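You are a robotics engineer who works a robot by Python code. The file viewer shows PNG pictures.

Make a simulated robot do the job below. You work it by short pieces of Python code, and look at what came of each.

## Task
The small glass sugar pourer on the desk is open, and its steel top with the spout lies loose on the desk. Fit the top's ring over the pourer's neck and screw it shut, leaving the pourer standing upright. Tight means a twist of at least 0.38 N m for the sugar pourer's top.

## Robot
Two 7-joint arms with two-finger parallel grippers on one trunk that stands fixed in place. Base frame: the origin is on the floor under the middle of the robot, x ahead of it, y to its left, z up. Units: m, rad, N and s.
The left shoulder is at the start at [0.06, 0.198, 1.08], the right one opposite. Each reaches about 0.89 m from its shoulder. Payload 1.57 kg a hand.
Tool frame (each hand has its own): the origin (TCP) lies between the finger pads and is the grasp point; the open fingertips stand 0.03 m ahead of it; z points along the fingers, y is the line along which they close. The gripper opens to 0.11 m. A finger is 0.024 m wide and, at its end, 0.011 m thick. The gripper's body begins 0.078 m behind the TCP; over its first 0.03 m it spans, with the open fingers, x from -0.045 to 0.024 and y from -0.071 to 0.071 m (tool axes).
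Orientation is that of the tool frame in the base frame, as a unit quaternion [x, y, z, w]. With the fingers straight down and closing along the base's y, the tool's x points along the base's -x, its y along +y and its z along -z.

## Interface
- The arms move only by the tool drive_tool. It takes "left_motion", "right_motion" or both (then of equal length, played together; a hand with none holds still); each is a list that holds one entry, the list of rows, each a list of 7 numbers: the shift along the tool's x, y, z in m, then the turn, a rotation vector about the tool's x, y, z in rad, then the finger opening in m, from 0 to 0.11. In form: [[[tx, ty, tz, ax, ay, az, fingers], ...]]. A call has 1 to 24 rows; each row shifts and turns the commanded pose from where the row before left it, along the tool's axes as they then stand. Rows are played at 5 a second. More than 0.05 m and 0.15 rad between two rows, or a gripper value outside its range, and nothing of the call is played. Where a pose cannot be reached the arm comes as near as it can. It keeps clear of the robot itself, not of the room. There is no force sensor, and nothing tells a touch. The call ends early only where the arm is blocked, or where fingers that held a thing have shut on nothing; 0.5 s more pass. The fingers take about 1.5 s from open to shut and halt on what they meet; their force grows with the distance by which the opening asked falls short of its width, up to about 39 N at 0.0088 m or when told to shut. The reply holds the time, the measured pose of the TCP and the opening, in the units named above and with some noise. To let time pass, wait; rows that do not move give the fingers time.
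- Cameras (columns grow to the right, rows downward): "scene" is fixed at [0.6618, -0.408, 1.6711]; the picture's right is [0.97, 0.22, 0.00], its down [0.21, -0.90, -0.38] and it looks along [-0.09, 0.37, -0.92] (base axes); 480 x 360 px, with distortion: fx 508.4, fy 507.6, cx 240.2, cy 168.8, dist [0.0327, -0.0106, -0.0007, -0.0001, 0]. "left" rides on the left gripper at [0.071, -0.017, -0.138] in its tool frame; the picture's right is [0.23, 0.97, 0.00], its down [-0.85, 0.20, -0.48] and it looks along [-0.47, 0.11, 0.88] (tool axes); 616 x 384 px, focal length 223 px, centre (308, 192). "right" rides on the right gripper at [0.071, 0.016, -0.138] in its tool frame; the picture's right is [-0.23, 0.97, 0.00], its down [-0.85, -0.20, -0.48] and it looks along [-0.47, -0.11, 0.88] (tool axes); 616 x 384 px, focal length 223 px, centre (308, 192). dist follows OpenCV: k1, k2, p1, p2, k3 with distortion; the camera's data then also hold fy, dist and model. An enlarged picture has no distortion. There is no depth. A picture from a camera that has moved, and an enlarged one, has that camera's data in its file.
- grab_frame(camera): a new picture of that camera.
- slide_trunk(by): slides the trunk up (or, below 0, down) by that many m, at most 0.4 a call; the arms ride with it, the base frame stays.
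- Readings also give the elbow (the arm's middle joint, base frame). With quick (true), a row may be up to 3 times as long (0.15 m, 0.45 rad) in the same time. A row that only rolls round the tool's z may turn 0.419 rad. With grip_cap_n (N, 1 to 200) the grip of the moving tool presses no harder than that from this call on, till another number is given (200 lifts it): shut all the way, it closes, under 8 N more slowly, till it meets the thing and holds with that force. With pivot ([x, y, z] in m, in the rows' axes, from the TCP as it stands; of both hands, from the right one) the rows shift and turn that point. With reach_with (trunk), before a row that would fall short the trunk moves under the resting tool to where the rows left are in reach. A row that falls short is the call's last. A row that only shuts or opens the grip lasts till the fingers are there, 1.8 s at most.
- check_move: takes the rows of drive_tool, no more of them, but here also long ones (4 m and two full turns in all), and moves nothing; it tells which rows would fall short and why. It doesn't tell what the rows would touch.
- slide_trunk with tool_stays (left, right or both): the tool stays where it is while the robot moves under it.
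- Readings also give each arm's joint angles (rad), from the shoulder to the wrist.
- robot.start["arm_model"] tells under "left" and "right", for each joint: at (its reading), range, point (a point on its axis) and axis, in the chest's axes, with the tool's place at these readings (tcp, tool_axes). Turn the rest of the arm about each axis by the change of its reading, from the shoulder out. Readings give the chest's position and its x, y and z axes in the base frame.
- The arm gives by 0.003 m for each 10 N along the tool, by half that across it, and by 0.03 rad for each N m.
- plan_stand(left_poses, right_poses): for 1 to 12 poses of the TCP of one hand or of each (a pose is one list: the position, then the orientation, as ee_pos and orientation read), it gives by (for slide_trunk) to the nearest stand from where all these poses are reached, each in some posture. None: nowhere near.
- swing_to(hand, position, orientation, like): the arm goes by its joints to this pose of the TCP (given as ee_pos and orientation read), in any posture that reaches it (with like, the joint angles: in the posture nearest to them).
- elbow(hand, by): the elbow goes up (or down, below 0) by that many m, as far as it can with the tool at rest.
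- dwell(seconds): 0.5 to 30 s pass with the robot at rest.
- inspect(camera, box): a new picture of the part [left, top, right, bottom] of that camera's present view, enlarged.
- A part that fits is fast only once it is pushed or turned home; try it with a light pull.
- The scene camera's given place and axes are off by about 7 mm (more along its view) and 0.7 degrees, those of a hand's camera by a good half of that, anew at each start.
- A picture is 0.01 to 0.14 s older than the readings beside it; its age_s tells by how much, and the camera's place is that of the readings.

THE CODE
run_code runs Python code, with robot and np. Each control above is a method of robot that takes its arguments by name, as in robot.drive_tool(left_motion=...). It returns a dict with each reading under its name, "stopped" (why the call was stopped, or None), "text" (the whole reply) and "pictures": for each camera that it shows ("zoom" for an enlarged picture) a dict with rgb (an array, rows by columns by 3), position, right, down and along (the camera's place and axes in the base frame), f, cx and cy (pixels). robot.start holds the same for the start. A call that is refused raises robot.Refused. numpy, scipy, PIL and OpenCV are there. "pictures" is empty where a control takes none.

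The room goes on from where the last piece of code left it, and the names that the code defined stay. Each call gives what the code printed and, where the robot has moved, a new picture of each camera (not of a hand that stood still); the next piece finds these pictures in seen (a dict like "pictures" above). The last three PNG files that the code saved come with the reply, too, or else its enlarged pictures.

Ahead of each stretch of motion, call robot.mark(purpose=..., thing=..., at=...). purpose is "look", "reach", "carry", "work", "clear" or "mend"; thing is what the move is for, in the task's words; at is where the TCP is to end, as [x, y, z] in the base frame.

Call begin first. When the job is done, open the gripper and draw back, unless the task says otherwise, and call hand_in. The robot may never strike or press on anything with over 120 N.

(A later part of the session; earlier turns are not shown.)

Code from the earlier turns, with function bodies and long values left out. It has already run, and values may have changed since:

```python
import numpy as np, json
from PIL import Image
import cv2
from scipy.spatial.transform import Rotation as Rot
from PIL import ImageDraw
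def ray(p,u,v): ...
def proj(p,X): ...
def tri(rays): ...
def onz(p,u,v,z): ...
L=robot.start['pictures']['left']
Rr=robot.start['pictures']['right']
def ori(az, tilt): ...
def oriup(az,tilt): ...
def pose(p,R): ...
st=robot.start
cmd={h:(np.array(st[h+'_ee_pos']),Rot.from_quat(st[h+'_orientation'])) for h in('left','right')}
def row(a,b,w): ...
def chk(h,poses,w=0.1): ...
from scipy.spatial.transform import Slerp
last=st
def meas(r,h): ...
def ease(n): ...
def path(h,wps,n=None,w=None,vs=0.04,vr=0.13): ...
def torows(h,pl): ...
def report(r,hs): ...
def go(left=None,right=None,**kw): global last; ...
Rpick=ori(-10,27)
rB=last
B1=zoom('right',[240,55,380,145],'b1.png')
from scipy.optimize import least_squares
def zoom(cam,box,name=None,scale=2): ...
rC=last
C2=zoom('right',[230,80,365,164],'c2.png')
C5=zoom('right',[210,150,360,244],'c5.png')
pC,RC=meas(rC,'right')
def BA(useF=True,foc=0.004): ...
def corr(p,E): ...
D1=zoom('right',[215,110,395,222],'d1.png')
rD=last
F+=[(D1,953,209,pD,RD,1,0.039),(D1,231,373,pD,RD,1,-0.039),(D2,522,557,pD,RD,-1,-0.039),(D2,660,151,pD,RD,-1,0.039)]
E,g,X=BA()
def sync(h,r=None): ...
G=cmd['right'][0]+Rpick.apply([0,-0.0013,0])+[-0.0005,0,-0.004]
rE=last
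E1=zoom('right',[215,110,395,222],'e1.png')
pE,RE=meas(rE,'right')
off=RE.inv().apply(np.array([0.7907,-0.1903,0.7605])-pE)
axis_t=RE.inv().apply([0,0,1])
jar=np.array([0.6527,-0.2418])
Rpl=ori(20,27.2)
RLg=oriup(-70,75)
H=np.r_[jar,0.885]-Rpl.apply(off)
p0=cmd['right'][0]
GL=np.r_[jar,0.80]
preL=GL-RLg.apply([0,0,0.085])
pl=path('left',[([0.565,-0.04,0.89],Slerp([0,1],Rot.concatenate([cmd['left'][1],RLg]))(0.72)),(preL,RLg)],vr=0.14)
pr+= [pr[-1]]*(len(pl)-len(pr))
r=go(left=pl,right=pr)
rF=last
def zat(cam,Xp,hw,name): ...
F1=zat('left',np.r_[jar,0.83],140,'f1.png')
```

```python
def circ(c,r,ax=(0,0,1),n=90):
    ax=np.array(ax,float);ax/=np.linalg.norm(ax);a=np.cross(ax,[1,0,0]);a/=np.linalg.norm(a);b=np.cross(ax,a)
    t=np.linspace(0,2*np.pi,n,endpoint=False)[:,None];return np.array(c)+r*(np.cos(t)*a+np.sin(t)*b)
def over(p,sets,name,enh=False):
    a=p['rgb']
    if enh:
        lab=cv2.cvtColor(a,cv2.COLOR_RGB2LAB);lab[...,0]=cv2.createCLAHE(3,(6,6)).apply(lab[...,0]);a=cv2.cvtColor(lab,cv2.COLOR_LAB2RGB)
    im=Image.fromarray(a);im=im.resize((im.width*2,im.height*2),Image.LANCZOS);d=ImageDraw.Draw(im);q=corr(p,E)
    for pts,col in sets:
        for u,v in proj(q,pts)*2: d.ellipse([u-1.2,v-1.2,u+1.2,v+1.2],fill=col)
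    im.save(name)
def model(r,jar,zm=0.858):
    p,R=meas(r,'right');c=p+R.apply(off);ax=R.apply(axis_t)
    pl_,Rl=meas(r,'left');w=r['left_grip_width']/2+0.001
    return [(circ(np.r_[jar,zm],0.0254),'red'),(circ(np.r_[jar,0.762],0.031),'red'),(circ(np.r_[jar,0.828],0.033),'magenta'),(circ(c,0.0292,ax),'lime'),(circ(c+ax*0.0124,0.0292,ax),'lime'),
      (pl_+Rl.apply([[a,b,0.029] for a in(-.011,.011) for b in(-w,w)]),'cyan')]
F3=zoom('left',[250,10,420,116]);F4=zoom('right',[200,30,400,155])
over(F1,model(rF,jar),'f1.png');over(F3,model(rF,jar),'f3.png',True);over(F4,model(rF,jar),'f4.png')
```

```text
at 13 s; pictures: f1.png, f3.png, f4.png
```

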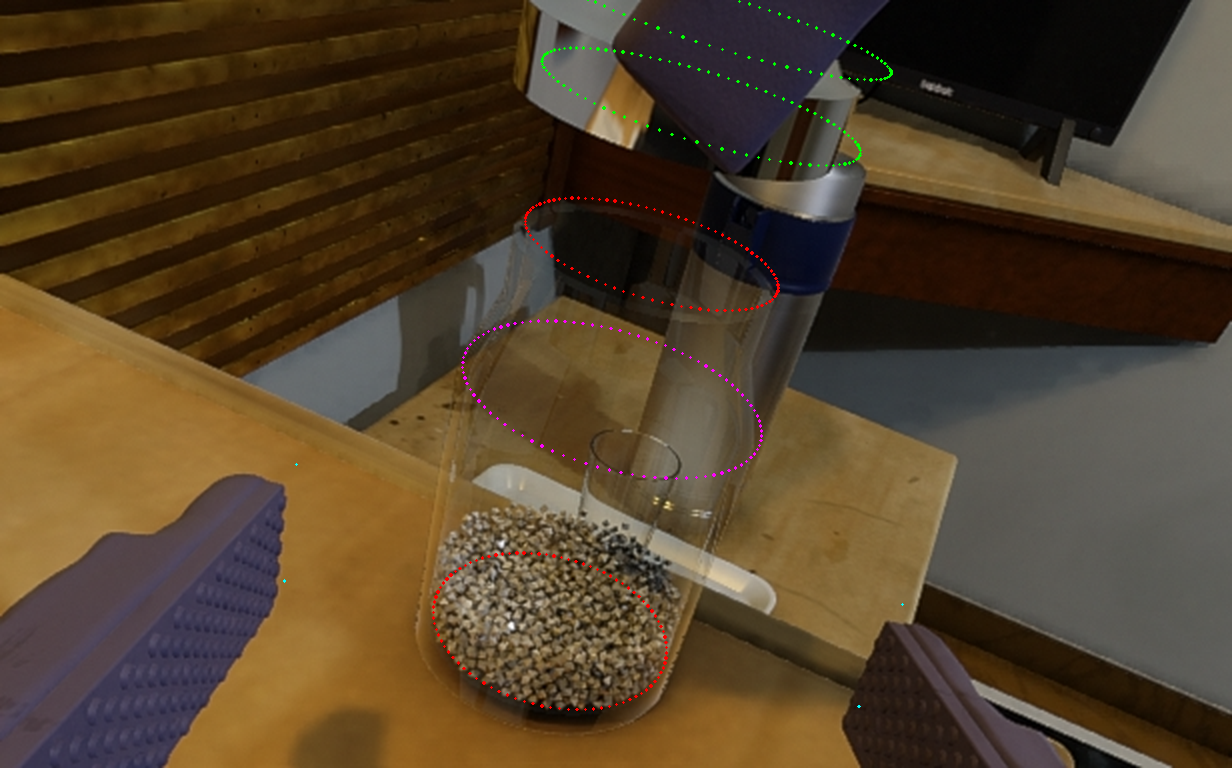

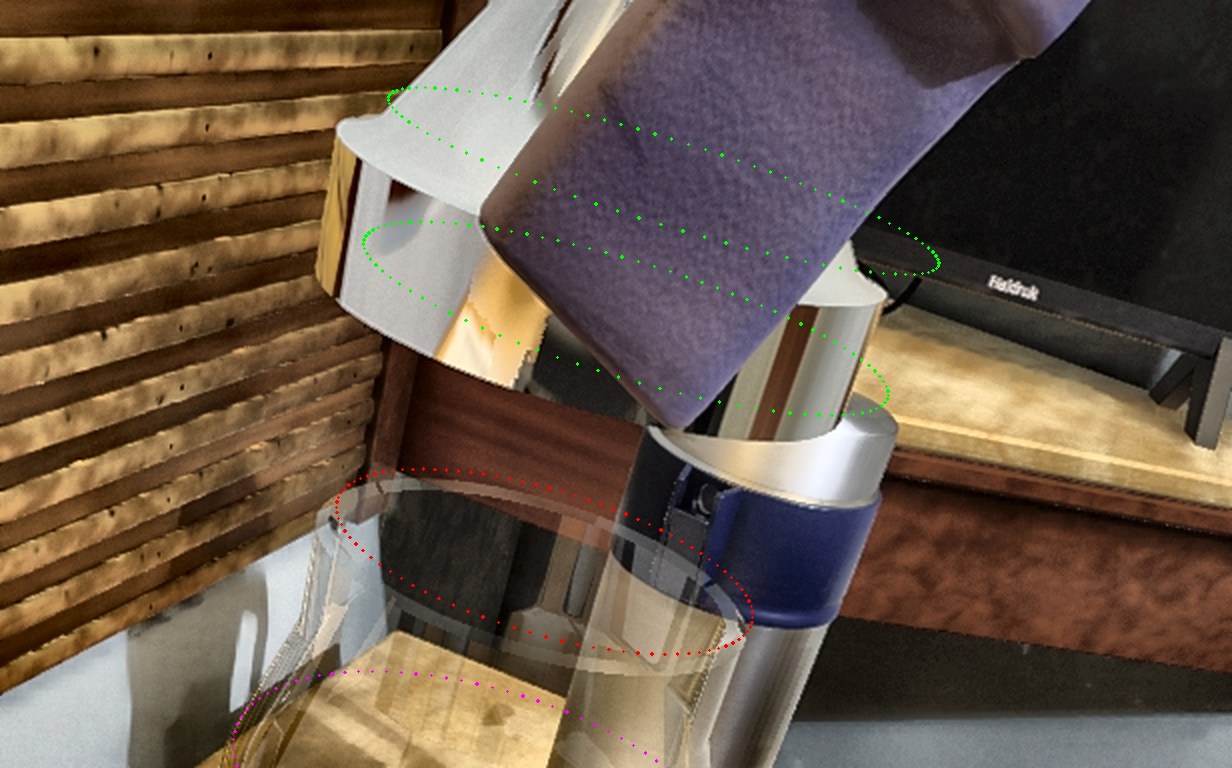

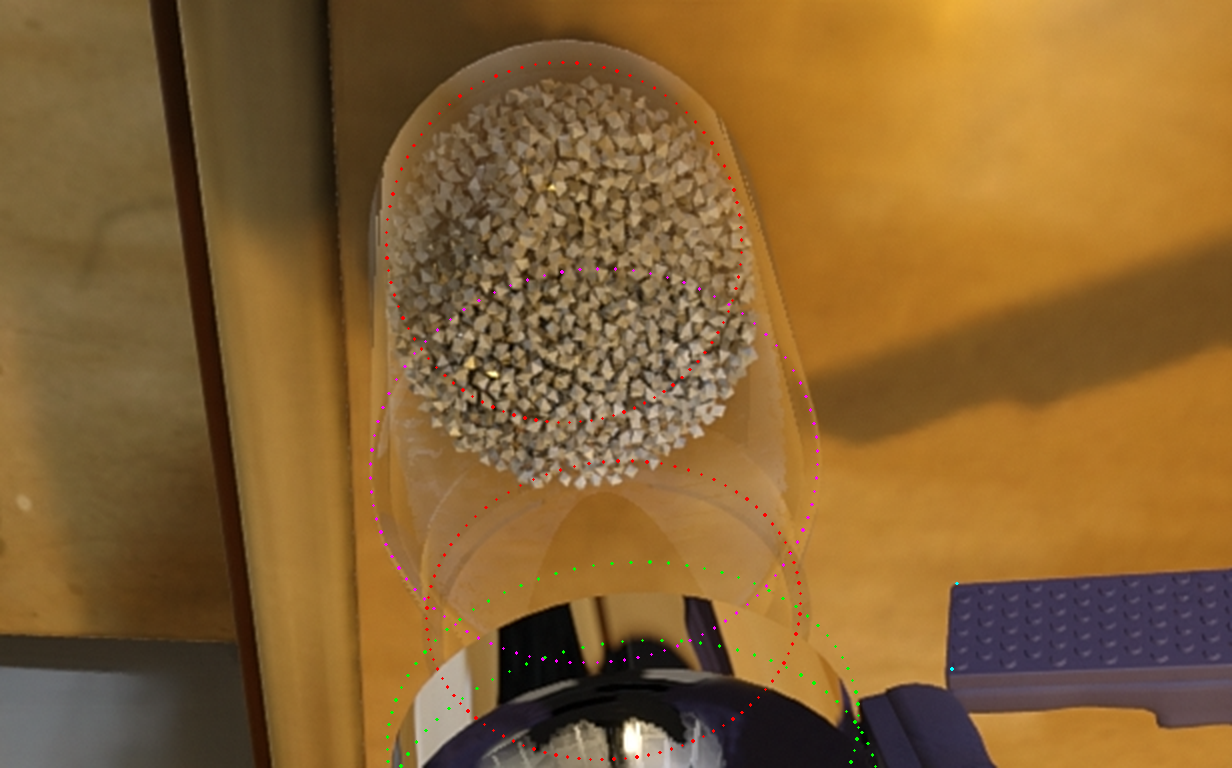

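```python
pF,RF=meas(rF,'right');pFL,RFL=meas(rF,'left')
def toolcam(p,pt,Rt,pn,Rn):
    q=dict(p);T=Rn*Rt.inv();q['position']=pn+T.apply(p['position']-pt)
    for k in('right','down','along'): q[k]=T.apply(p[k])
    return q
E1n=dict(E1)
for k in('position','right','down','along'): E1n[k]=F4[k]
def cdist(q,uv,c,r,ax):
    pp=proj(q,circ(c,r,ax,180));a=pp;b=np.roll(pp,-1,0);out=[]
    for x in np.array(uv)/2:
        t=np.clip(((x-a)*(b-a)).sum(1)/((b-a)**2).sum(1),0,1);d=x-(a+t[:,None]*(b-a));i=np.argmin((d**2).sum(1));e=(b-a)[i]
        out.append((e[0]*d[i,1]-e[1]*d[i,0])/np.linalg.norm(e))
    return np.array(out)*((np.array(c)-q['position'])@q['along'])/q['f']
OB=[(F3,'bot',[(317,275),(340,305),(400,341),(460,368),(520,391),(640,424),(720,437),(780,441),(820,435)]),
(F3,'top',[(337,128),(360,158),(420,190),(478,215),(800,305),(850,307),(886,295)]),
(F3,'mouth',[(322,515),(350,487),(400,476),(500,484),(600,515),(680,562),(730,605),(747,640),(720,668),(660,675),(580,665),(500,643),(420,610)]),
(F4,'bot',[(650,594),(570,603),(498,630),(440,672),(405,718),(712,600),(780,627),(830,672)]),
(F4,'mouth',[(500,503),(440,560),(700,486),(780,545),(810,610)]),
(E1n,'bot',[(615,113),(520,127),(440,160),(370,220),(335,285),(700,124),(780,161),(830,212)]),
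(E1n,'top',[(620,200),(520,215),(430,255),(360,320),(740,218),(820,268)]),
(E1n,'sp',[(531,665),(560,700),(620,714),(700,695),(741,650),(715,615),(655,602),(580,618)]),
(F1,'body',[(418,620),(440,480),(455,390),(662,695),(700,600),(740,490)]),(F4,'body',[(374,230),(372,440),(745,180),(790,320),(812,400)])]
wl=0.0549
FF=[(F1,284,487,pFL,RFL,1,-wl),(F1,888,622,pFL,RFL,1,wl),(F1,274,603,pFL,RFL,-1,-wl),(F1,843,722,pFL,RFL,-1,wl),(F4,953,584,pFL,RFL,-1,-wl),(F4,947,676,pFL,RFL,1,-wl),
 (E1n,853,231,pF,RF,1,0.02825),(E1n,322,353,pF,RF,1,-0.02825)]+[f for f in F if f[0]['cam']!='scene']+[(C5,320,352,pC,RC,-1,-0.0476)]
def geo(g):
    ax=np.array([g[10],g[11],1]);ax/=np.linalg.norm(ax);c=g[7:10]
    return {'bot':(c,g[12],ax),'top':(c+ax*g[13],g[12],ax),'sp':(c+ax*g[14],g[15],ax),'mouth':(np.r_[g[3:5],g[5]],g[6],(0,0,1))}
def res2(x):
    E_=x[:21].reshape(3,7);g=x[21:];r=list((E_/([.003,.003,.006]+[.005]*3+[.003])).ravel());G_=geo(g)
    for p,k,uv in OB:
        q=corr(p,E_)
        if k=='body':
            for u,v in uv:
                o,d=ray(q,u/2,v/2);n=np.array([-d[1],d[0]]);n/=np.linalg.norm(n);r.append((abs((g[3:5]-o[:2])@n)-g[16])/0.0005)
        else: r+=list(cdist(q,uv,*G_[k])/(0.0006 if k=='mouth' else 0.0003))
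    for p,u,v,t,R,sx,y in FF:
        Xk=t+R.apply([sx*g[0],y+np.sign(y)*g[2],g[1]]);q=corr(p,E_);d=np.linalg.norm(Xk-q['position'])
        r+=list((proj(q,Xk)[0]-[u/2,v/2])/(p['f']*0.0006/d))
    r+=[(g[0]-.011)/.002,(g[1]-.0295)/.0007,(g[2]-.001)/.001]
    return np.array(r)
x0=np.r_[E.ravel(),.011,.029,.001,jar,.858,.0254,pF+RF.apply(off),0,0,.0292,.0124,.044,.01,.033]
s=least_squares(res2,x0,x_scale=0.003);sd=np.sqrt(np.diag(np.linalg.inv(s.jac.T@s.jac)))
print(2*s.cost,len(s.fun)-len(x0));print(s.x[:21].reshape(3,7).round(4))
for n_,a,b in zip('fx fz fy jx jy zm rm cx cy cz ax ay r h hs rs rb'.split(),s.x[21:],sd[21:]): print(n_,round(a,4),round(b,4))
g2=s.x[21:];E2=s.x[:21].reshape(3,7).copy();E2[0]=E[0]
print('off',RF.inv().apply(g2[7:10]-pF),off)
```

```text
79.9821867038828 89
[[ 0.      0.      0.     -0.      0.      0.      0.    ]
 [-0.0006  0.0003 -0.0008 -0.0016  0.0029  0.003   0.    ]
 [ 0.0017  0.001   0.0116 -0.0091  0.0004  0.0017  0.001 ]]
fx 0.0115 0.0002
fz 0.0297 0.0005
fy 0.0013 0.0003
jx 0.6519 0.0003
jy -0.2416 0.0003
zm 0.8602 0.0004
rm 0.026 0.0003
cx 0.654 0.0003
cy -0.2422 0.0003
cz 0.8841 0.0005
ax -0.0016 0.0055
ay -0.0022 0.0057
r 0.0291 0.0002
h 0.0121 0.0001
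hs 0.0447 0.0004
rs 0.0102 0.0002
rb 0.0332 0.0003
off [ 0.00534173 -0.00012792  0.03477018] [0.00794841 0.         0.03370897]
at 13 s; pictures: none, as the robot has not moved
```

```python
E=E2;jar=g2[3:5].copy();off=RF.inv().apply(g2[7:10]-pF)
sync('left');sync('right')
GL=np.r_[jar,0.799]-RLg.apply([0,0,0.005])
robot.mark(purpose='reach',thing="the glass sugar pourer",at=GL.tolist())
pl=path('left',[(GL,RLg)],w=0.088,vs=0.025)
r=go(left=pl);print(RLg.inv().apply(meas(r,'left')[0]-GL))
if abs(RLg.inv().apply(meas(r,'left')[0]-GL)[1])<0.002:
    r=go(left=[(GL,RLg,0.0)],grip_cap_n=32)
rG=last
G1=zat('left',np.r_[jar,0.872],115,'g1.png');G2=zoom('right',[225,70,385,170],'g2.png')
```

```text
left t 15.2 pos [ 0.6499 -0.2376  0.7987] err mm [-0.3 -0.5 -1.6] rot err(base) [0.0039 0.0017 0.005 ] w 0.0878 q [-0.11, 1.52, 0.234, 1.056, 1.527, 0.602, 0.552]
[-0.00144781  0.00049995  0.00075579]
left t 16.6 pos [ 0.652  -0.2365  0.7989] err mm [ 1.8  0.6 -1.4] rot err(base) [ 0.0016 -0.003  -0.0006] w 0.0662 q [-0.105, 1.524, 0.236, 1.052, 1.527, 0.609, 0.545]
at 17 s; pictures: scene, left, g1.png, g2.png
```

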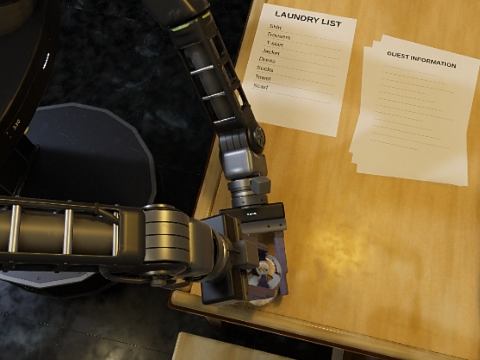

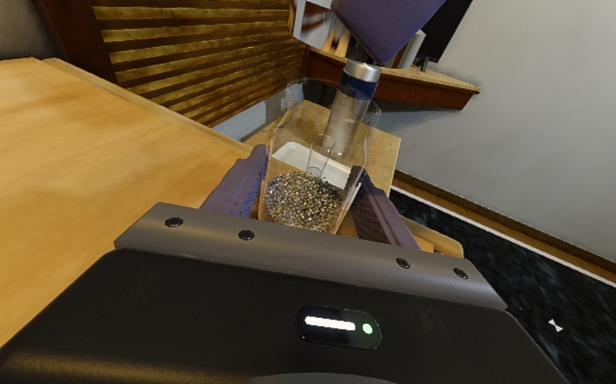

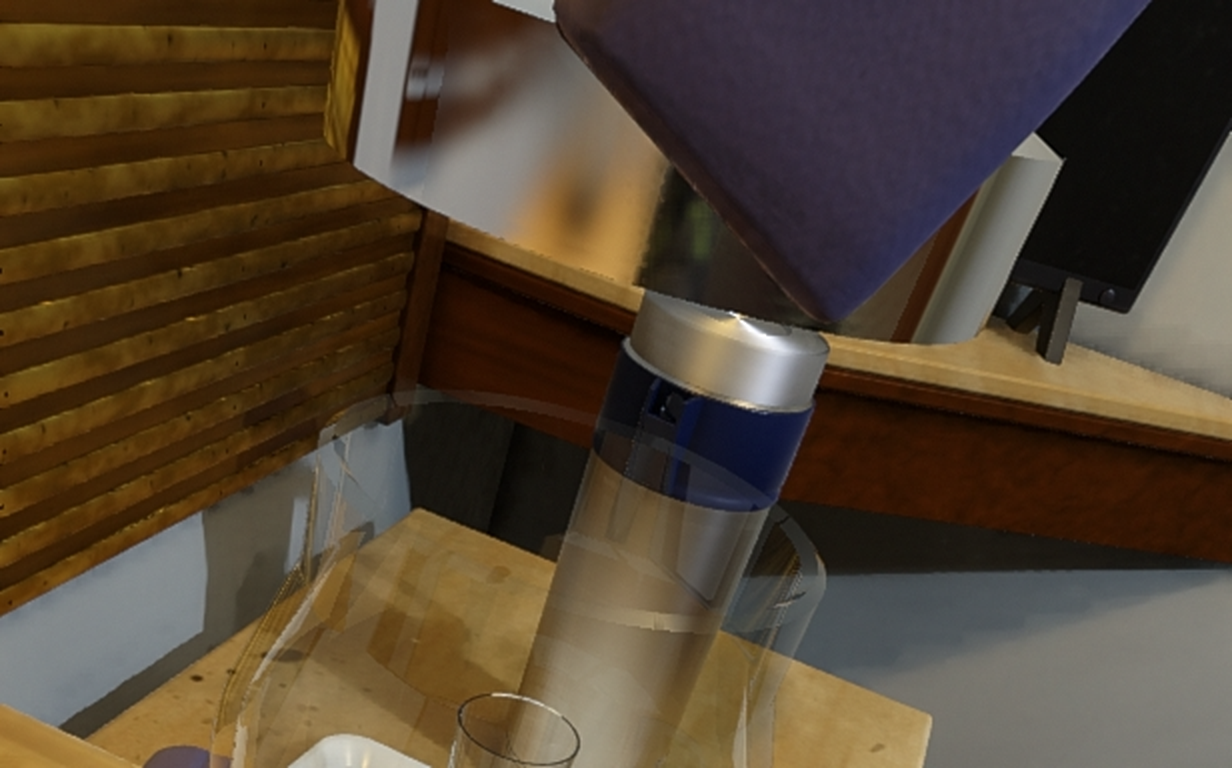

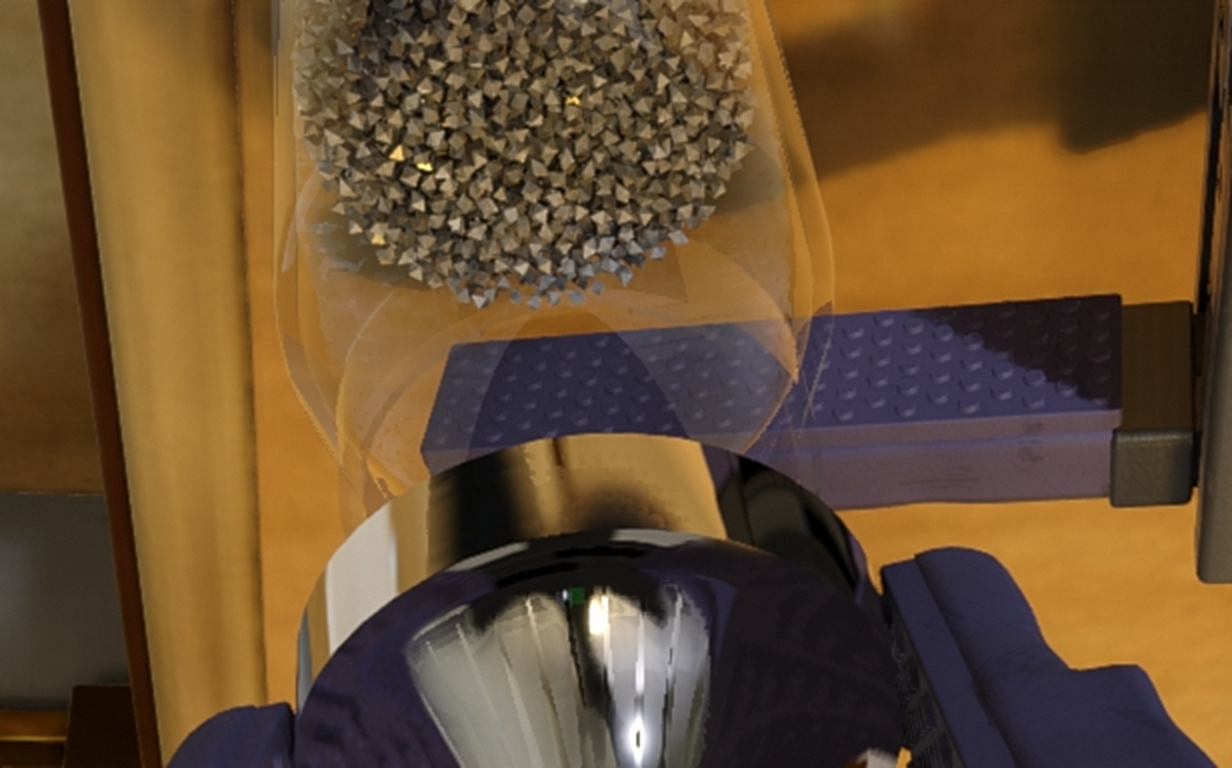

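```python
axis_t=RF.inv().apply([0,0,1])
def model(r,jar,zm=0.8602):
    p,R=meas(r,'right');c=p+R.apply(off);ax=R.apply(axis_t)
    return [(circ(np.r_[jar,zm],0.026),'red'),(circ(np.r_[jar,0.828],0.0332),'magenta'),(circ(c,0.0291,ax),'lime'),(circ(c+ax*0.0121,0.0291,ax),'lime')]
over(G1,model(rG,jar),'g1.png',True);over(G2,model(rG,jar),'g2.png',True)
p,R=meas(rG,'right');print(p+R.apply(off),R.apply(axis_t),jar)
```

```text
[ 0.65402837 -0.24242228  0.88404737] [-0.002252    0.00157692  0.99999622] [ 0.6519001  -0.24163348]
at 17 s; pictures: g1.png, g2.png
```

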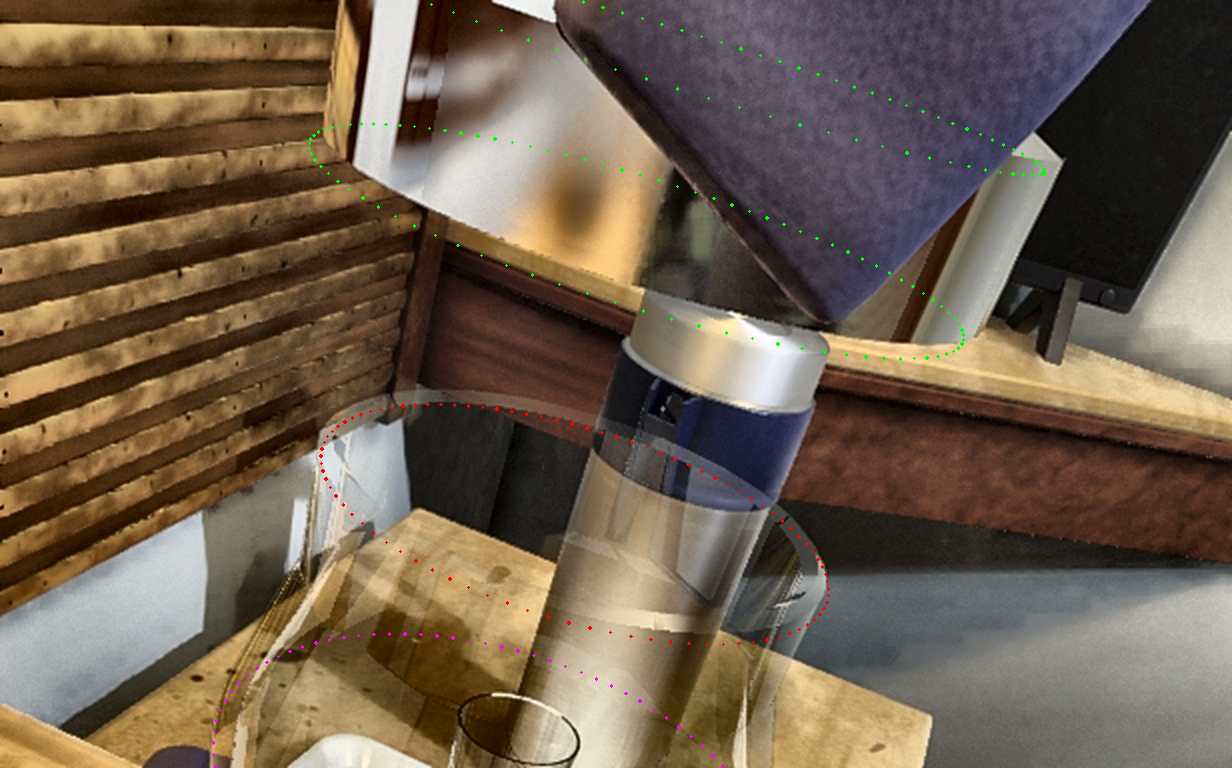

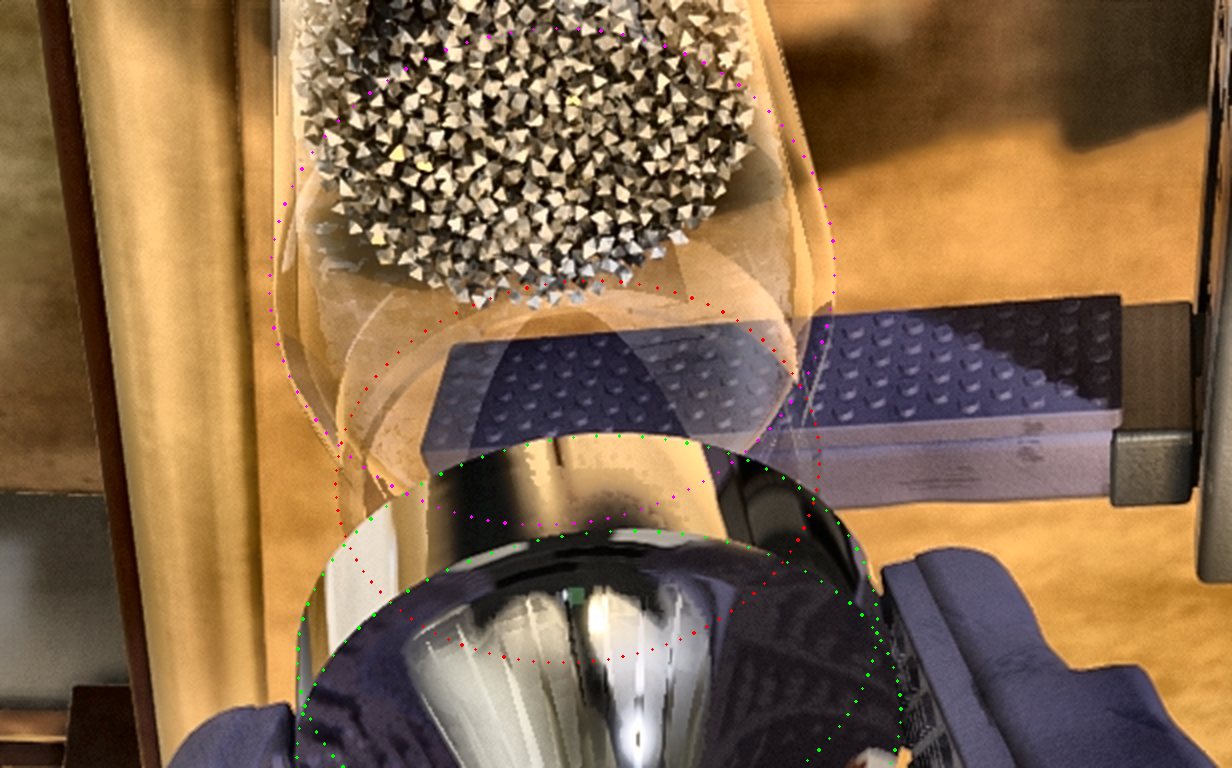

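```python
jar=np.array([0.6534,-0.2411]);sync('right')
T=np.r_[jar,0.8635]-Rpl.apply(off)
robot.mark(purpose='carry',thing="the sugar pourer's steel top",at=T.tolist())
r=go(right=path('right',[(T,Rpl)],n=4));rH=last
H1=zat('left',np.r_[jar,0.862],115,None);H2=zoom('right',[225,85,385,185])
over(H1,model(rH,jar),'g1.png',True);over(H2,model(rH,jar),'g2.png',True)
p,R=meas(rH,'right');print(p+R.apply(off),R.apply(axis_t),jar)
```

```text
right t 18.1 pos [ 0.6432 -0.2452  0.8986] err mm [ 0.3 -0.4  1.7] rot err(base) [ 0.0023 -0.0005  0.001 ] w 0.0565 q [0.483, 0.607, 0.45, 1.672, -0.705, 0.529, -0.045]
[ 0.65372837 -0.24142228  0.86524737] [-0.002252    0.00157692  0.99999622] [ 0.6534 -0.2411]
at 18 s; pictures: scene, right, g1.png, g2.png
```

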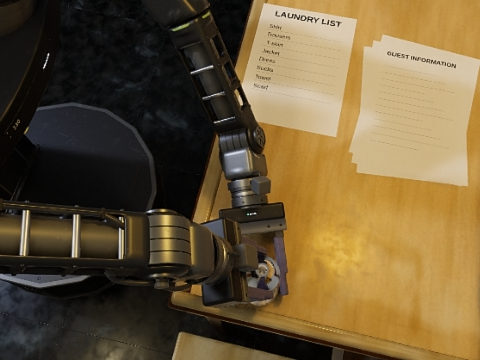

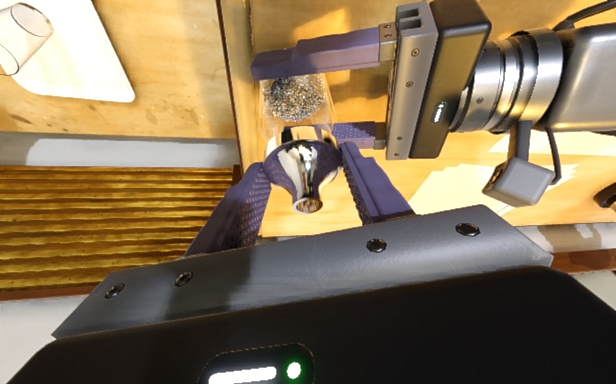

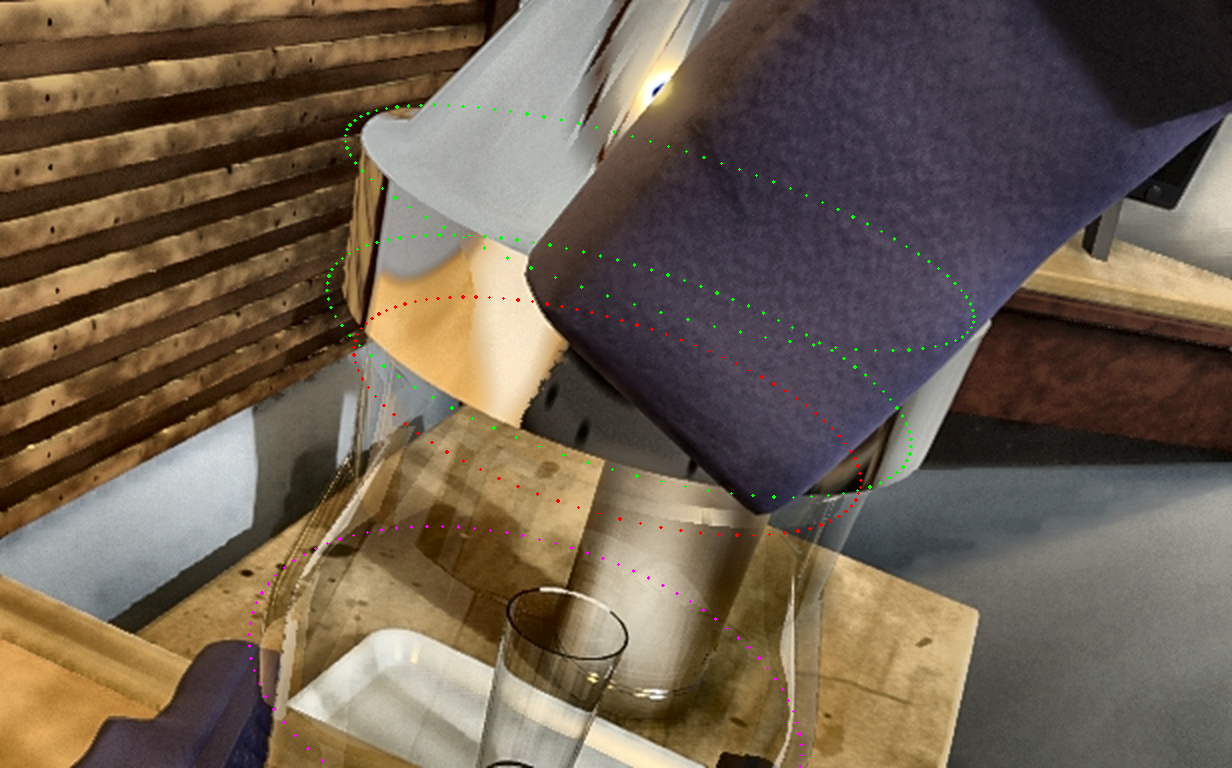

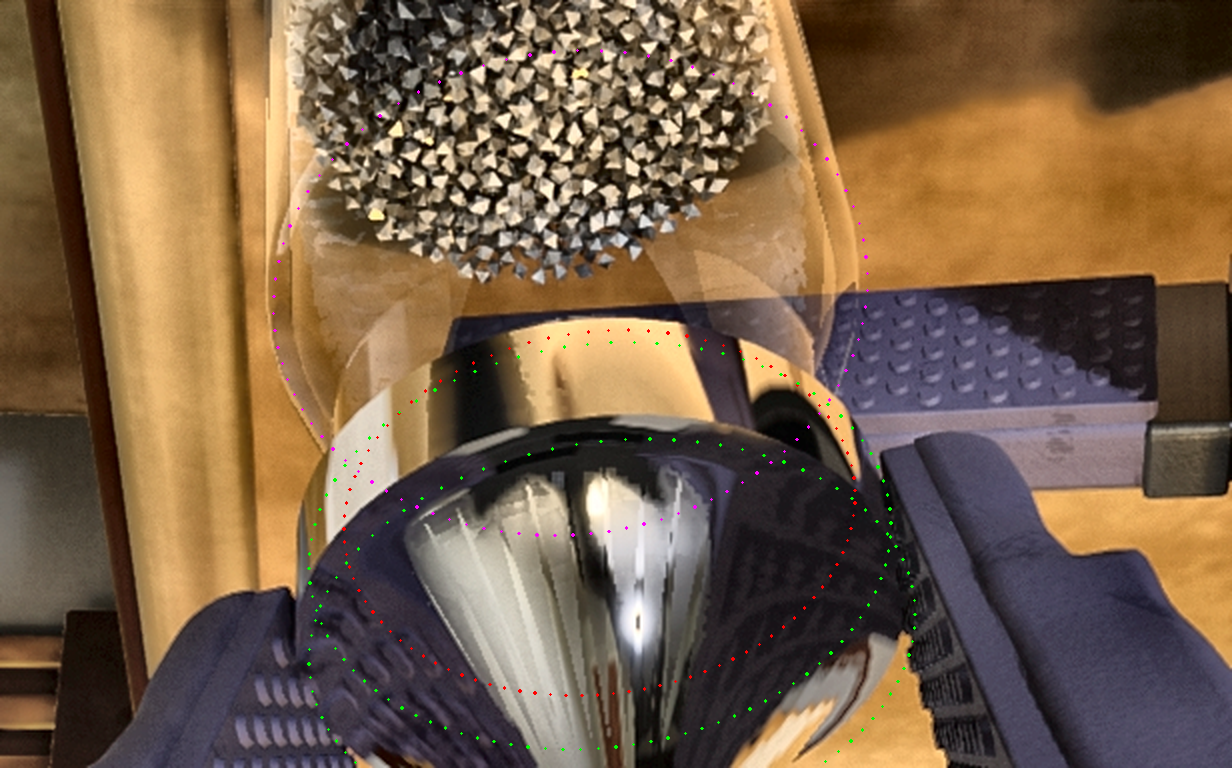

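```python
def camintool(p,r,h):
    t,R=meas(r,h);M=np.array([p['right'],p['down'],p['along']]).T
    return R.inv().apply(p['position']-t),R.inv()*Rot.from_matrix(M)
H3=robot.grab_frame(camera='right')['pictures']['right']
for n_,p,r_ in(('s',Rr,st),('B',B1,rB),('C',C2,rC),('D',D1,rD),('E',E1,rE),('F',F4,rF),('G',G2,rG),('H',H2,rH),('H3',H3,rH)):
    a,b=camintool(p,r_,'right');print(n_,a.round(4),b.as_rotvec().round(4),p['position'],p['along'])
for n_,p,r_ in(('s',L,st),('F',F3,rF),('G',G1,rG),('H',H1,rH)):
    a,b=camintool(p,r_,'left');print(n_,a.round(4),b.as_rotvec().round(4),p['position'],p['along'])
print(rH['text']);print(rH['pictures'].keys())
```

```text
s [ 0.072   0.0175 -0.1396] [-0.3566 -0.4487  1.7575] [ 0.2542 -0.3113  1.1543] [ 0.4654 -0.1085 -0.8785]
B [ 0.0712  0.0176 -0.1394] [-0.3583 -0.4485  1.7572] [ 0.47   -0.1857  1.0778] [ 0.781  -0.2467 -0.5737]
C [ 0.0712  0.018  -0.1382] [-0.3534 -0.4471  1.7587] [ 0.6476 -0.1451  0.9546] [ 0.7822 -0.2473 -0.5719]
D [ 0.0707  0.0179 -0.139 ] [-0.3566 -0.4471  1.7561] [ 0.6628 -0.1479  0.8908] [ 0.7816 -0.2492 -0.5718]
E [ 0.0717  0.0176 -0.1392] [-0.3538 -0.4453  1.7579] [ 0.6601 -0.1483  0.8849] [ 0.784  -0.2488 -0.5687]
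F [ 0.0698  0.0183 -0.1391] [-0.3534 -0.4498  1.7578] [ 0.5194 -0.2723  1.0094] [ 0.803   0.1781 -0.5687]
G [ 0.0695  0.018  -0.1392] [-0.3537 -0.4469  1.7593] [ 0.5194 -0.2725  1.0093] [ 0.8031  0.1781 -0.5686]
H [ 0.0713  0.0172 -0.1375] [-0.3541 -0.4474  1.7593] [ 0.5186 -0.2726  0.9882] [ 0.8035  0.1781 -0.5682]
H3 [ 0.0713  0.0172 -0.1375] [-0.3541 -0.4474  1.7593] [ 0.5186 -0.2726  0.9882] [ 0.8035  0.1781 -0.5682]
s [ 0.0722 -0.0162 -0.1379] [-0.4241 -0.3339  1.3135] [0.4249 0.0511 1.1534] [ 0.4655  0.1087 -0.8784]
F [ 0.068  -0.0173 -0.1386] [-0.4201 -0.3347  1.3107] [ 0.5997 -0.0499  0.9247] [ 0.1463 -0.7177 -0.6809]
G [ 0.0703 -0.0154 -0.1386] [-0.4183 -0.333   1.3115] [ 0.6267 -0.1227  0.9028] [ 0.15   -0.7213 -0.6762]
H [ 0.0704 -0.0154 -0.1385] [-0.4181 -0.333   1.3116] [ 0.6267 -0.1227  0.9028] [ 0.1501 -0.7213 -0.6761]
t: 18.1
left_ee_pos: [0.652, -0.2364, 0.7989]
left_orientation: [0.649, -0.456, 0.499, 0.348]
left_grip_width: 0.0662
left_joint angles: [-0.105, 1.524, 0.236, 1.052, 1.527, 0.609, 0.545]
left_elbow: [0.3666, 0.1531, 1.0766]
right_ee_pos: [0.6432, -0.2452, 0.8986]
right_orientation: [-0.169, 0.957, 0.042, 0.232]
right_grip_width: 0.0565
right_joint angles: [0.483, 0.607, 0.45, 1.672, -0.705, 0.529, -0.045]
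right_elbow: [0.2481, -0.3555, 1.2737]
right joints allow a turn about the tool's z of: [4.363, -3.316]
trunk travel left (down, up): [-0.528, 0.062]
chest position: [0.0024, -0.0012, 1.0797]
chest axes: [[1.0, 0.0, -0.0024], [0.0, 1.0, 0.001], [0.0024, -0.001, 1.0]]
dict_keys([])
at 18 s; pictures: none, as the robot has not moved
```

```python
T=cmd['right'][0]+[0.0004,0.0007,-0.0085]
robot.mark(purpose='carry',thing="the sugar pourer's steel top",at=T.tolist())
r=go(right=path('right',[(cmd['right'][0]+[0.0004,0.0007,-0.002],Rpl),(T,Rpl)],n=4));rI=last
LB=[240,0,470,143]
I1=zoom('left',LB,'i1.png');I2=zoom('right',[225,85,385,185],'i2.png')
print(I2['position']-H2['position'],I1['position']-H1['position'],H1['cx'],I1['cx'],H1['cy'],I1['cy'],H1['f'],I1['f'])
```

```text
right t 19.1 pos [ 0.6434 -0.2442  0.8886] err mm [ 0.1 -0.1  0.2] rot err(base) [0.0034 0.0016 0.0035] w 0.0564 q [0.476, 0.625, 0.436, 1.67, -0.716, 0.513, -0.037]
[ 0.001   0.0002 -0.0083] [0.0002 0.0001 0.    ] 241.3 182.1 448.0 514.2 594.0 596.6
at 19 s; pictures: scene, right, i1.png, i2.png
```

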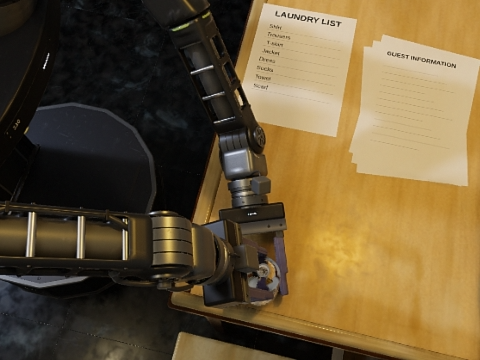

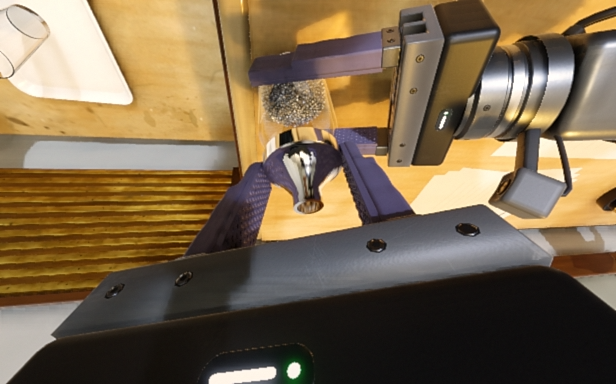

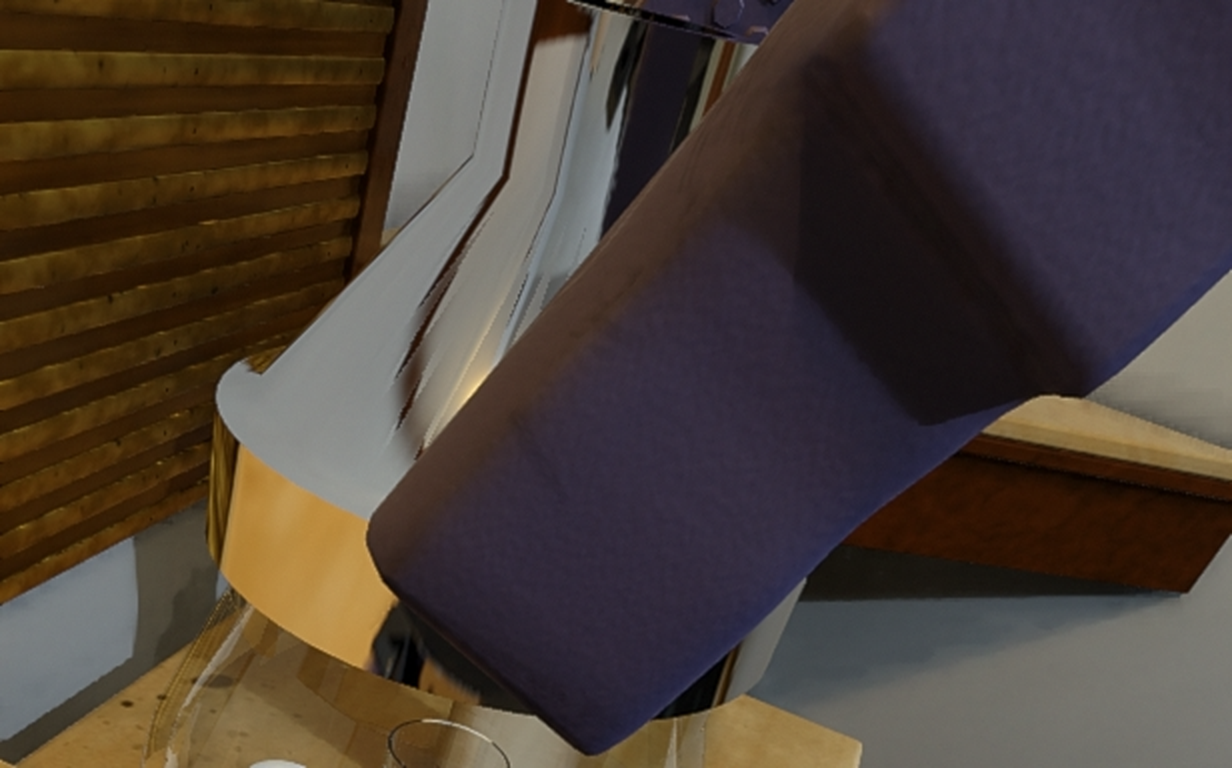

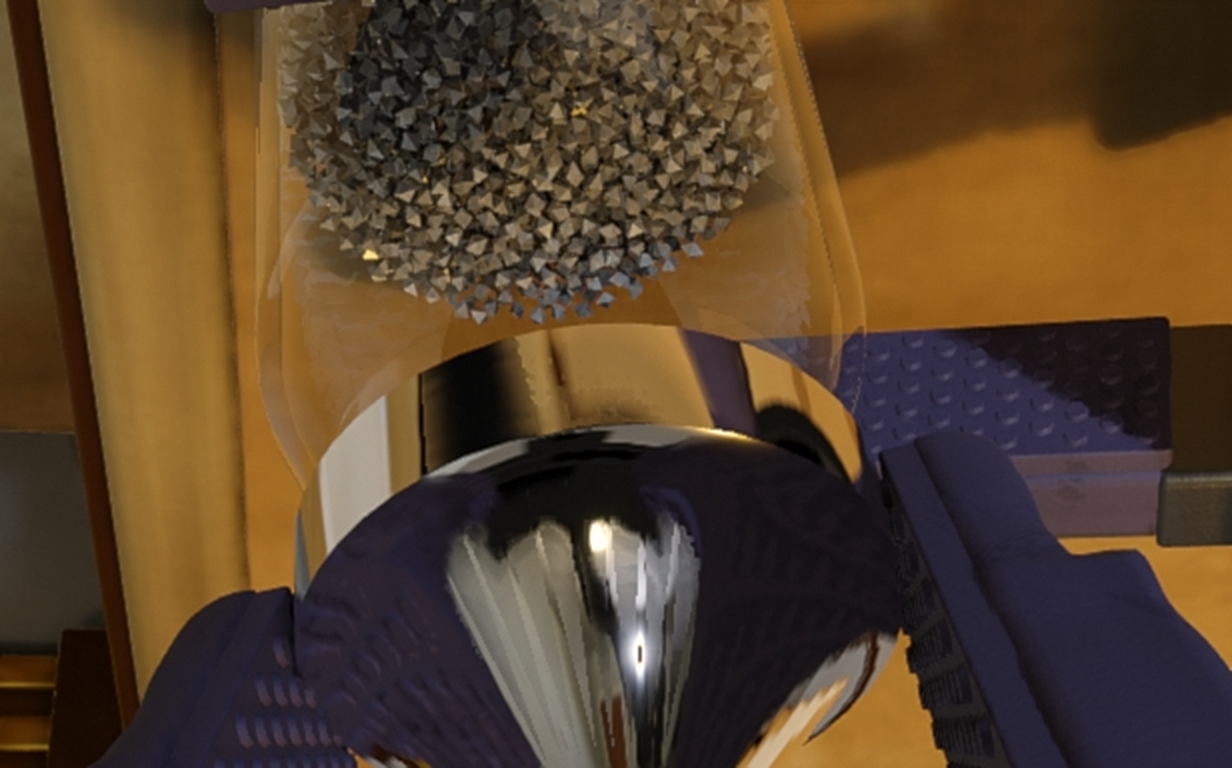

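```python
LB=[230,45,430,170]
I3=zoom('left',LB);I4=zoom('right',[215,110,395,222],'i4.png')
over(I3,model(rI,jar),'g1.png',False)
```

```text
at 19 s; pictures: i4.png, g1.png
```

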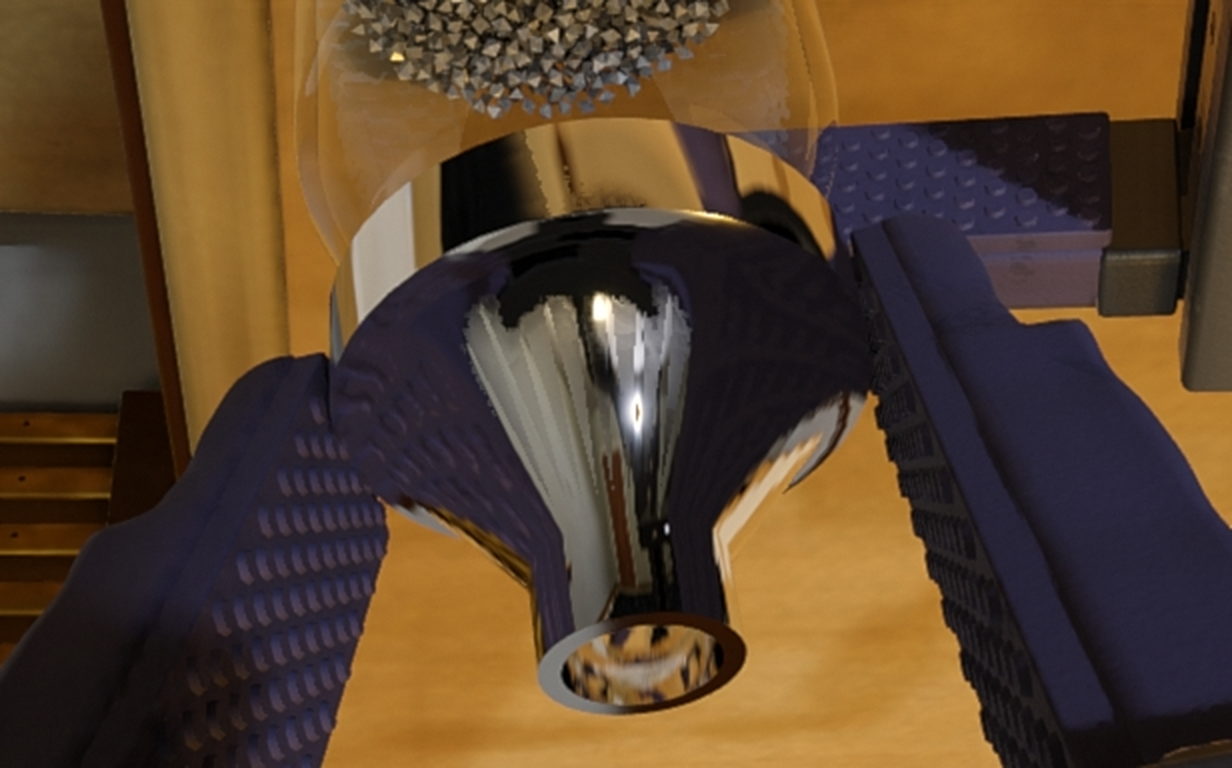

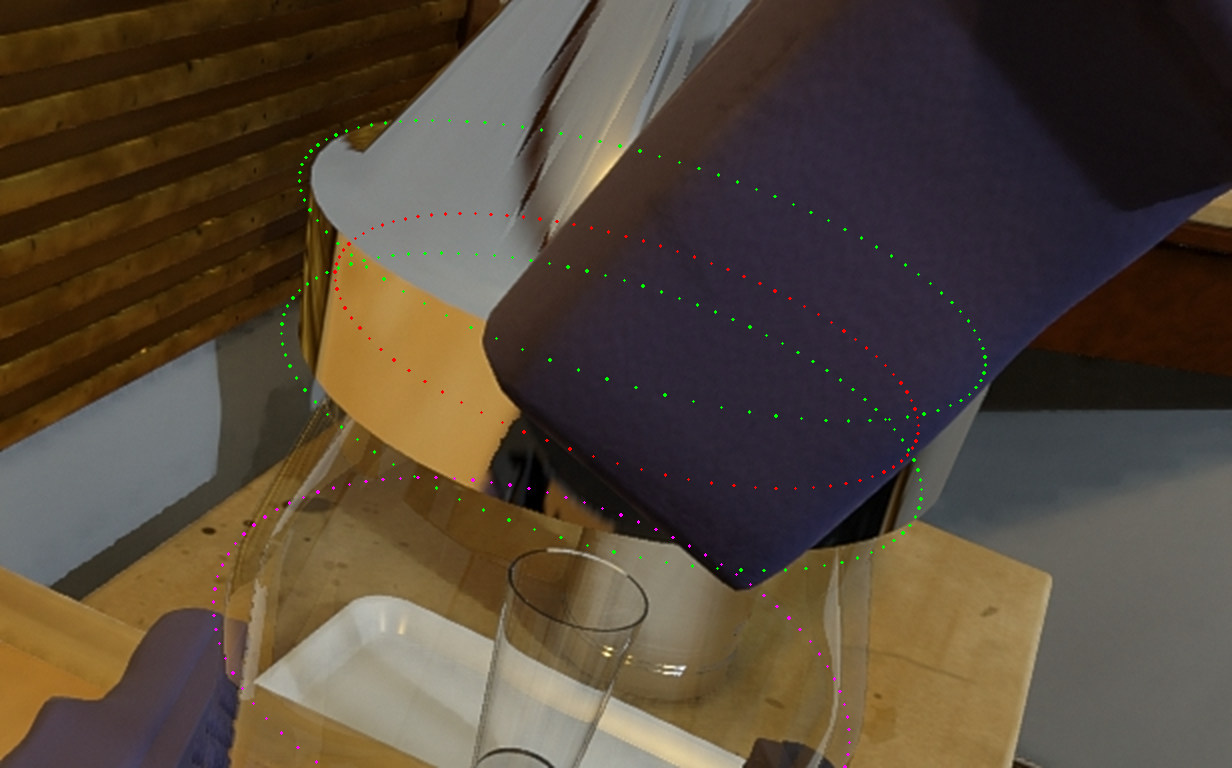

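```python
def windup(az0,t0,az1,c0,z1,w,n):
    # tool orbits the top: lean goes to 0 while the wrist winds anticlockwise
    out=[]
    for s_ in ease(n):
        k=min(1,s_*1.6);R=ori(az0+(az1-az0)*s_,0)
        R=Rot.from_rotvec(np.radians(t0)*(1-k)*np.array([np.sin(np.radians(az0)),-np.cos(np.radians(az0)),0]))*R
        out.append((c0*(1-k)+np.r_[jar,z1]*k,R,w))
    return out
c0=cmd['right'][0]
pw=[(c0,Rpl,0.085)]
# first stand the hand up (with some winding), then pure rolls, which may be faster
n1=6
for s_ in np.array([0.08,0.24,0.43,0.62,0.81,1.0]):
    R=Rot.from_rotvec(np.radians(27.2)*(1-s_)*np.array([np.sin(np.radians(20)),-np.cos(np.radians(20)),0]))*ori(20+33*s_,0)
    pw.append((c0*(1-s_)+np.r_[jar,0.8845]*s_,R,0.085))
for a in (68,88,110,131,149,162,168): pw.append((np.r_[jar,0.8845],ori(a,0),0.085))
rows=torows('right',pw);print(np.round(rows,3))
print(robot.check_move(right_motion=[rows+[[0,0,0.001,0,0,1.36,0.06]]*4])['text'])
BG0=zoom('left',[400,20,560,120],'bg0.png')
```

```text
[[ 0.     0.     0.     0.     0.     0.     0.085]
 [-0.001 -0.     0.001 -0.001  0.038 -0.046  0.085]
 [-0.001 -0.     0.001 -0.007  0.076 -0.092  0.085]
 [-0.002 -0.     0.001 -0.017  0.089 -0.109  0.085]
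 [-0.002 -0.001  0.001 -0.027  0.086 -0.109  0.085]
 [-0.002 -0.001  0.001 -0.036  0.083 -0.109  0.085]
 [-0.002 -0.001  0.001 -0.045  0.078 -0.109  0.085]
 [ 0.     0.     0.     0.     0.    -0.262  0.085]
 [ 0.     0.     0.     0.     0.    -0.349  0.085]
 [ 0.     0.     0.     0.     0.    -0.384  0.085]
 [ 0.     0.     0.     0.     0.    -0.367  0.085]
 [ 0.     0.     0.     0.     0.    -0.314  0.085]
 [ 0.     0.     0.     0.     0.    -0.227  0.085]
 [ 0.     0.     0.     0.     0.    -0.105  0.085]]
every row is in reach
at 19 s; pictures: scene, bg0.png
```

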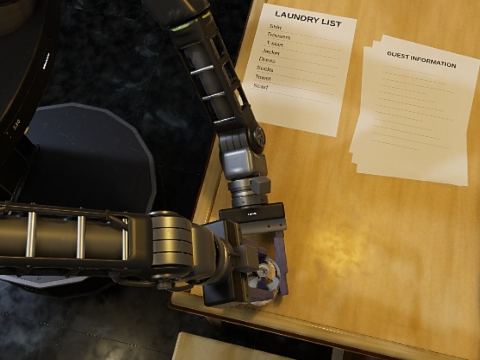

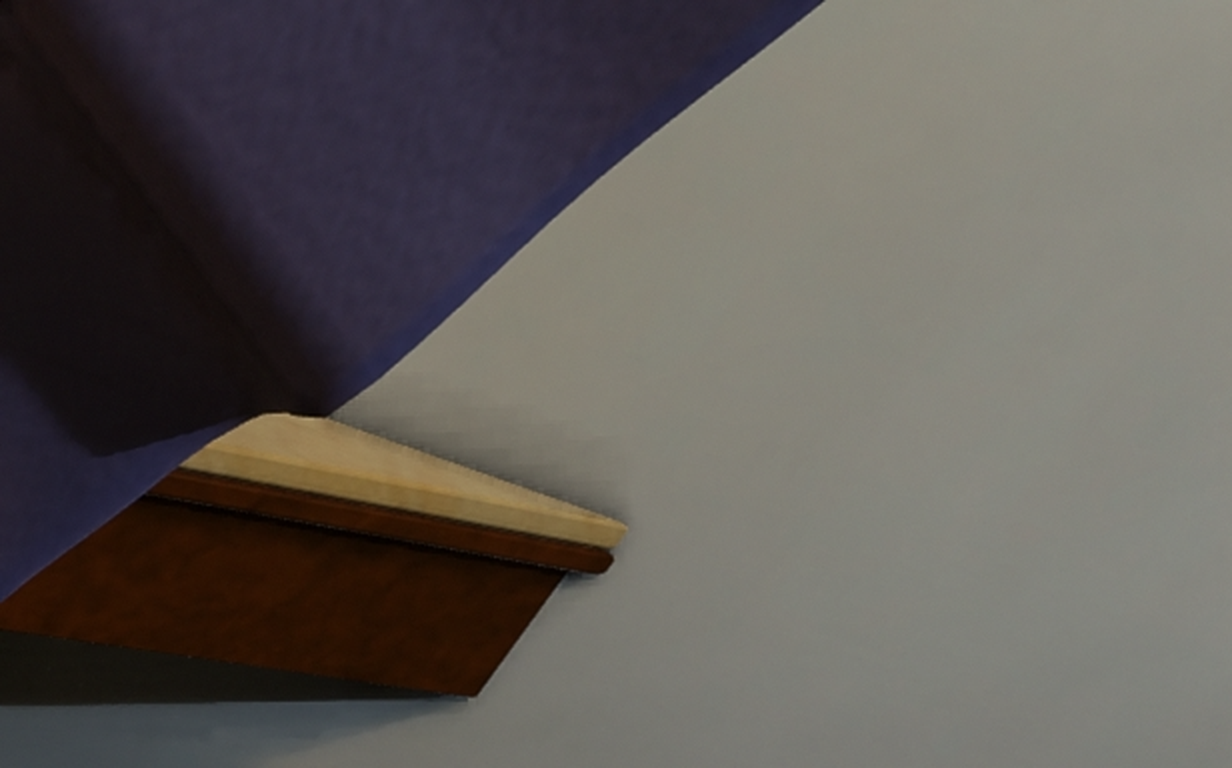

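```python
_tr=torows
def torows(h,pl): return [[0.0 if abs(v)<1e-7 else v for v in r_] for r_ in _tr(h,pl)]
robot.mark(purpose='reach',thing="the ring of the sugar pourer's top",at=pw[-1][0].tolist())
r=go(right=pw);rJ=last;print(r['text'])
J1=zoom('left',LB,'j1.png');J2=zoom('right',[205,100,405,225],'j2.png')
```

```text
right t 22.9 pos [ 0.6559 -0.2413  0.8851] err mm [ 2.5 -0.2  0.6] rot err(base) [0.0042 0.0016 0.0051] w 0.0845 q [0.318, 0.998, 0.567, 1.028, -0.852, 1.321, -2.644]
t: 22.9
left_ee_pos: [0.6521, -0.2363, 0.7989]
left_orientation: [0.649, -0.456, 0.5, 0.348]
left_grip_width: 0.0662
left_joint angles: [-0.105, 1.524, 0.237, 1.052, 1.527, 0.609, 0.543]
left_elbow: [0.3666, 0.1531, 1.0766]
right_ee_pos: [0.6559, -0.2413, 0.8851]
right_orientation: [0.995, -0.102, -0.001, -0.002]
right_grip_width: 0.0845
right_joint angles: [0.318, 0.998, 0.567, 1.028, -0.852, 1.321, -2.644]
right_elbow: [0.3269, -0.3112, 1.1898]
right joints allow a turn about the tool's z of: [6.283, -0.349]
trunk travel left (down, up): [-0.528, 0.062]
chest position: [0.0027, -0.0006, 1.0807]
chest axes: [[1.0, 0.0, -0.0027], [0.0, 1.0, 0.0008], [0.0027, -0.0008, 1.0]]
at 23 s; pictures: scene, right, j1.png, j2.png
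```

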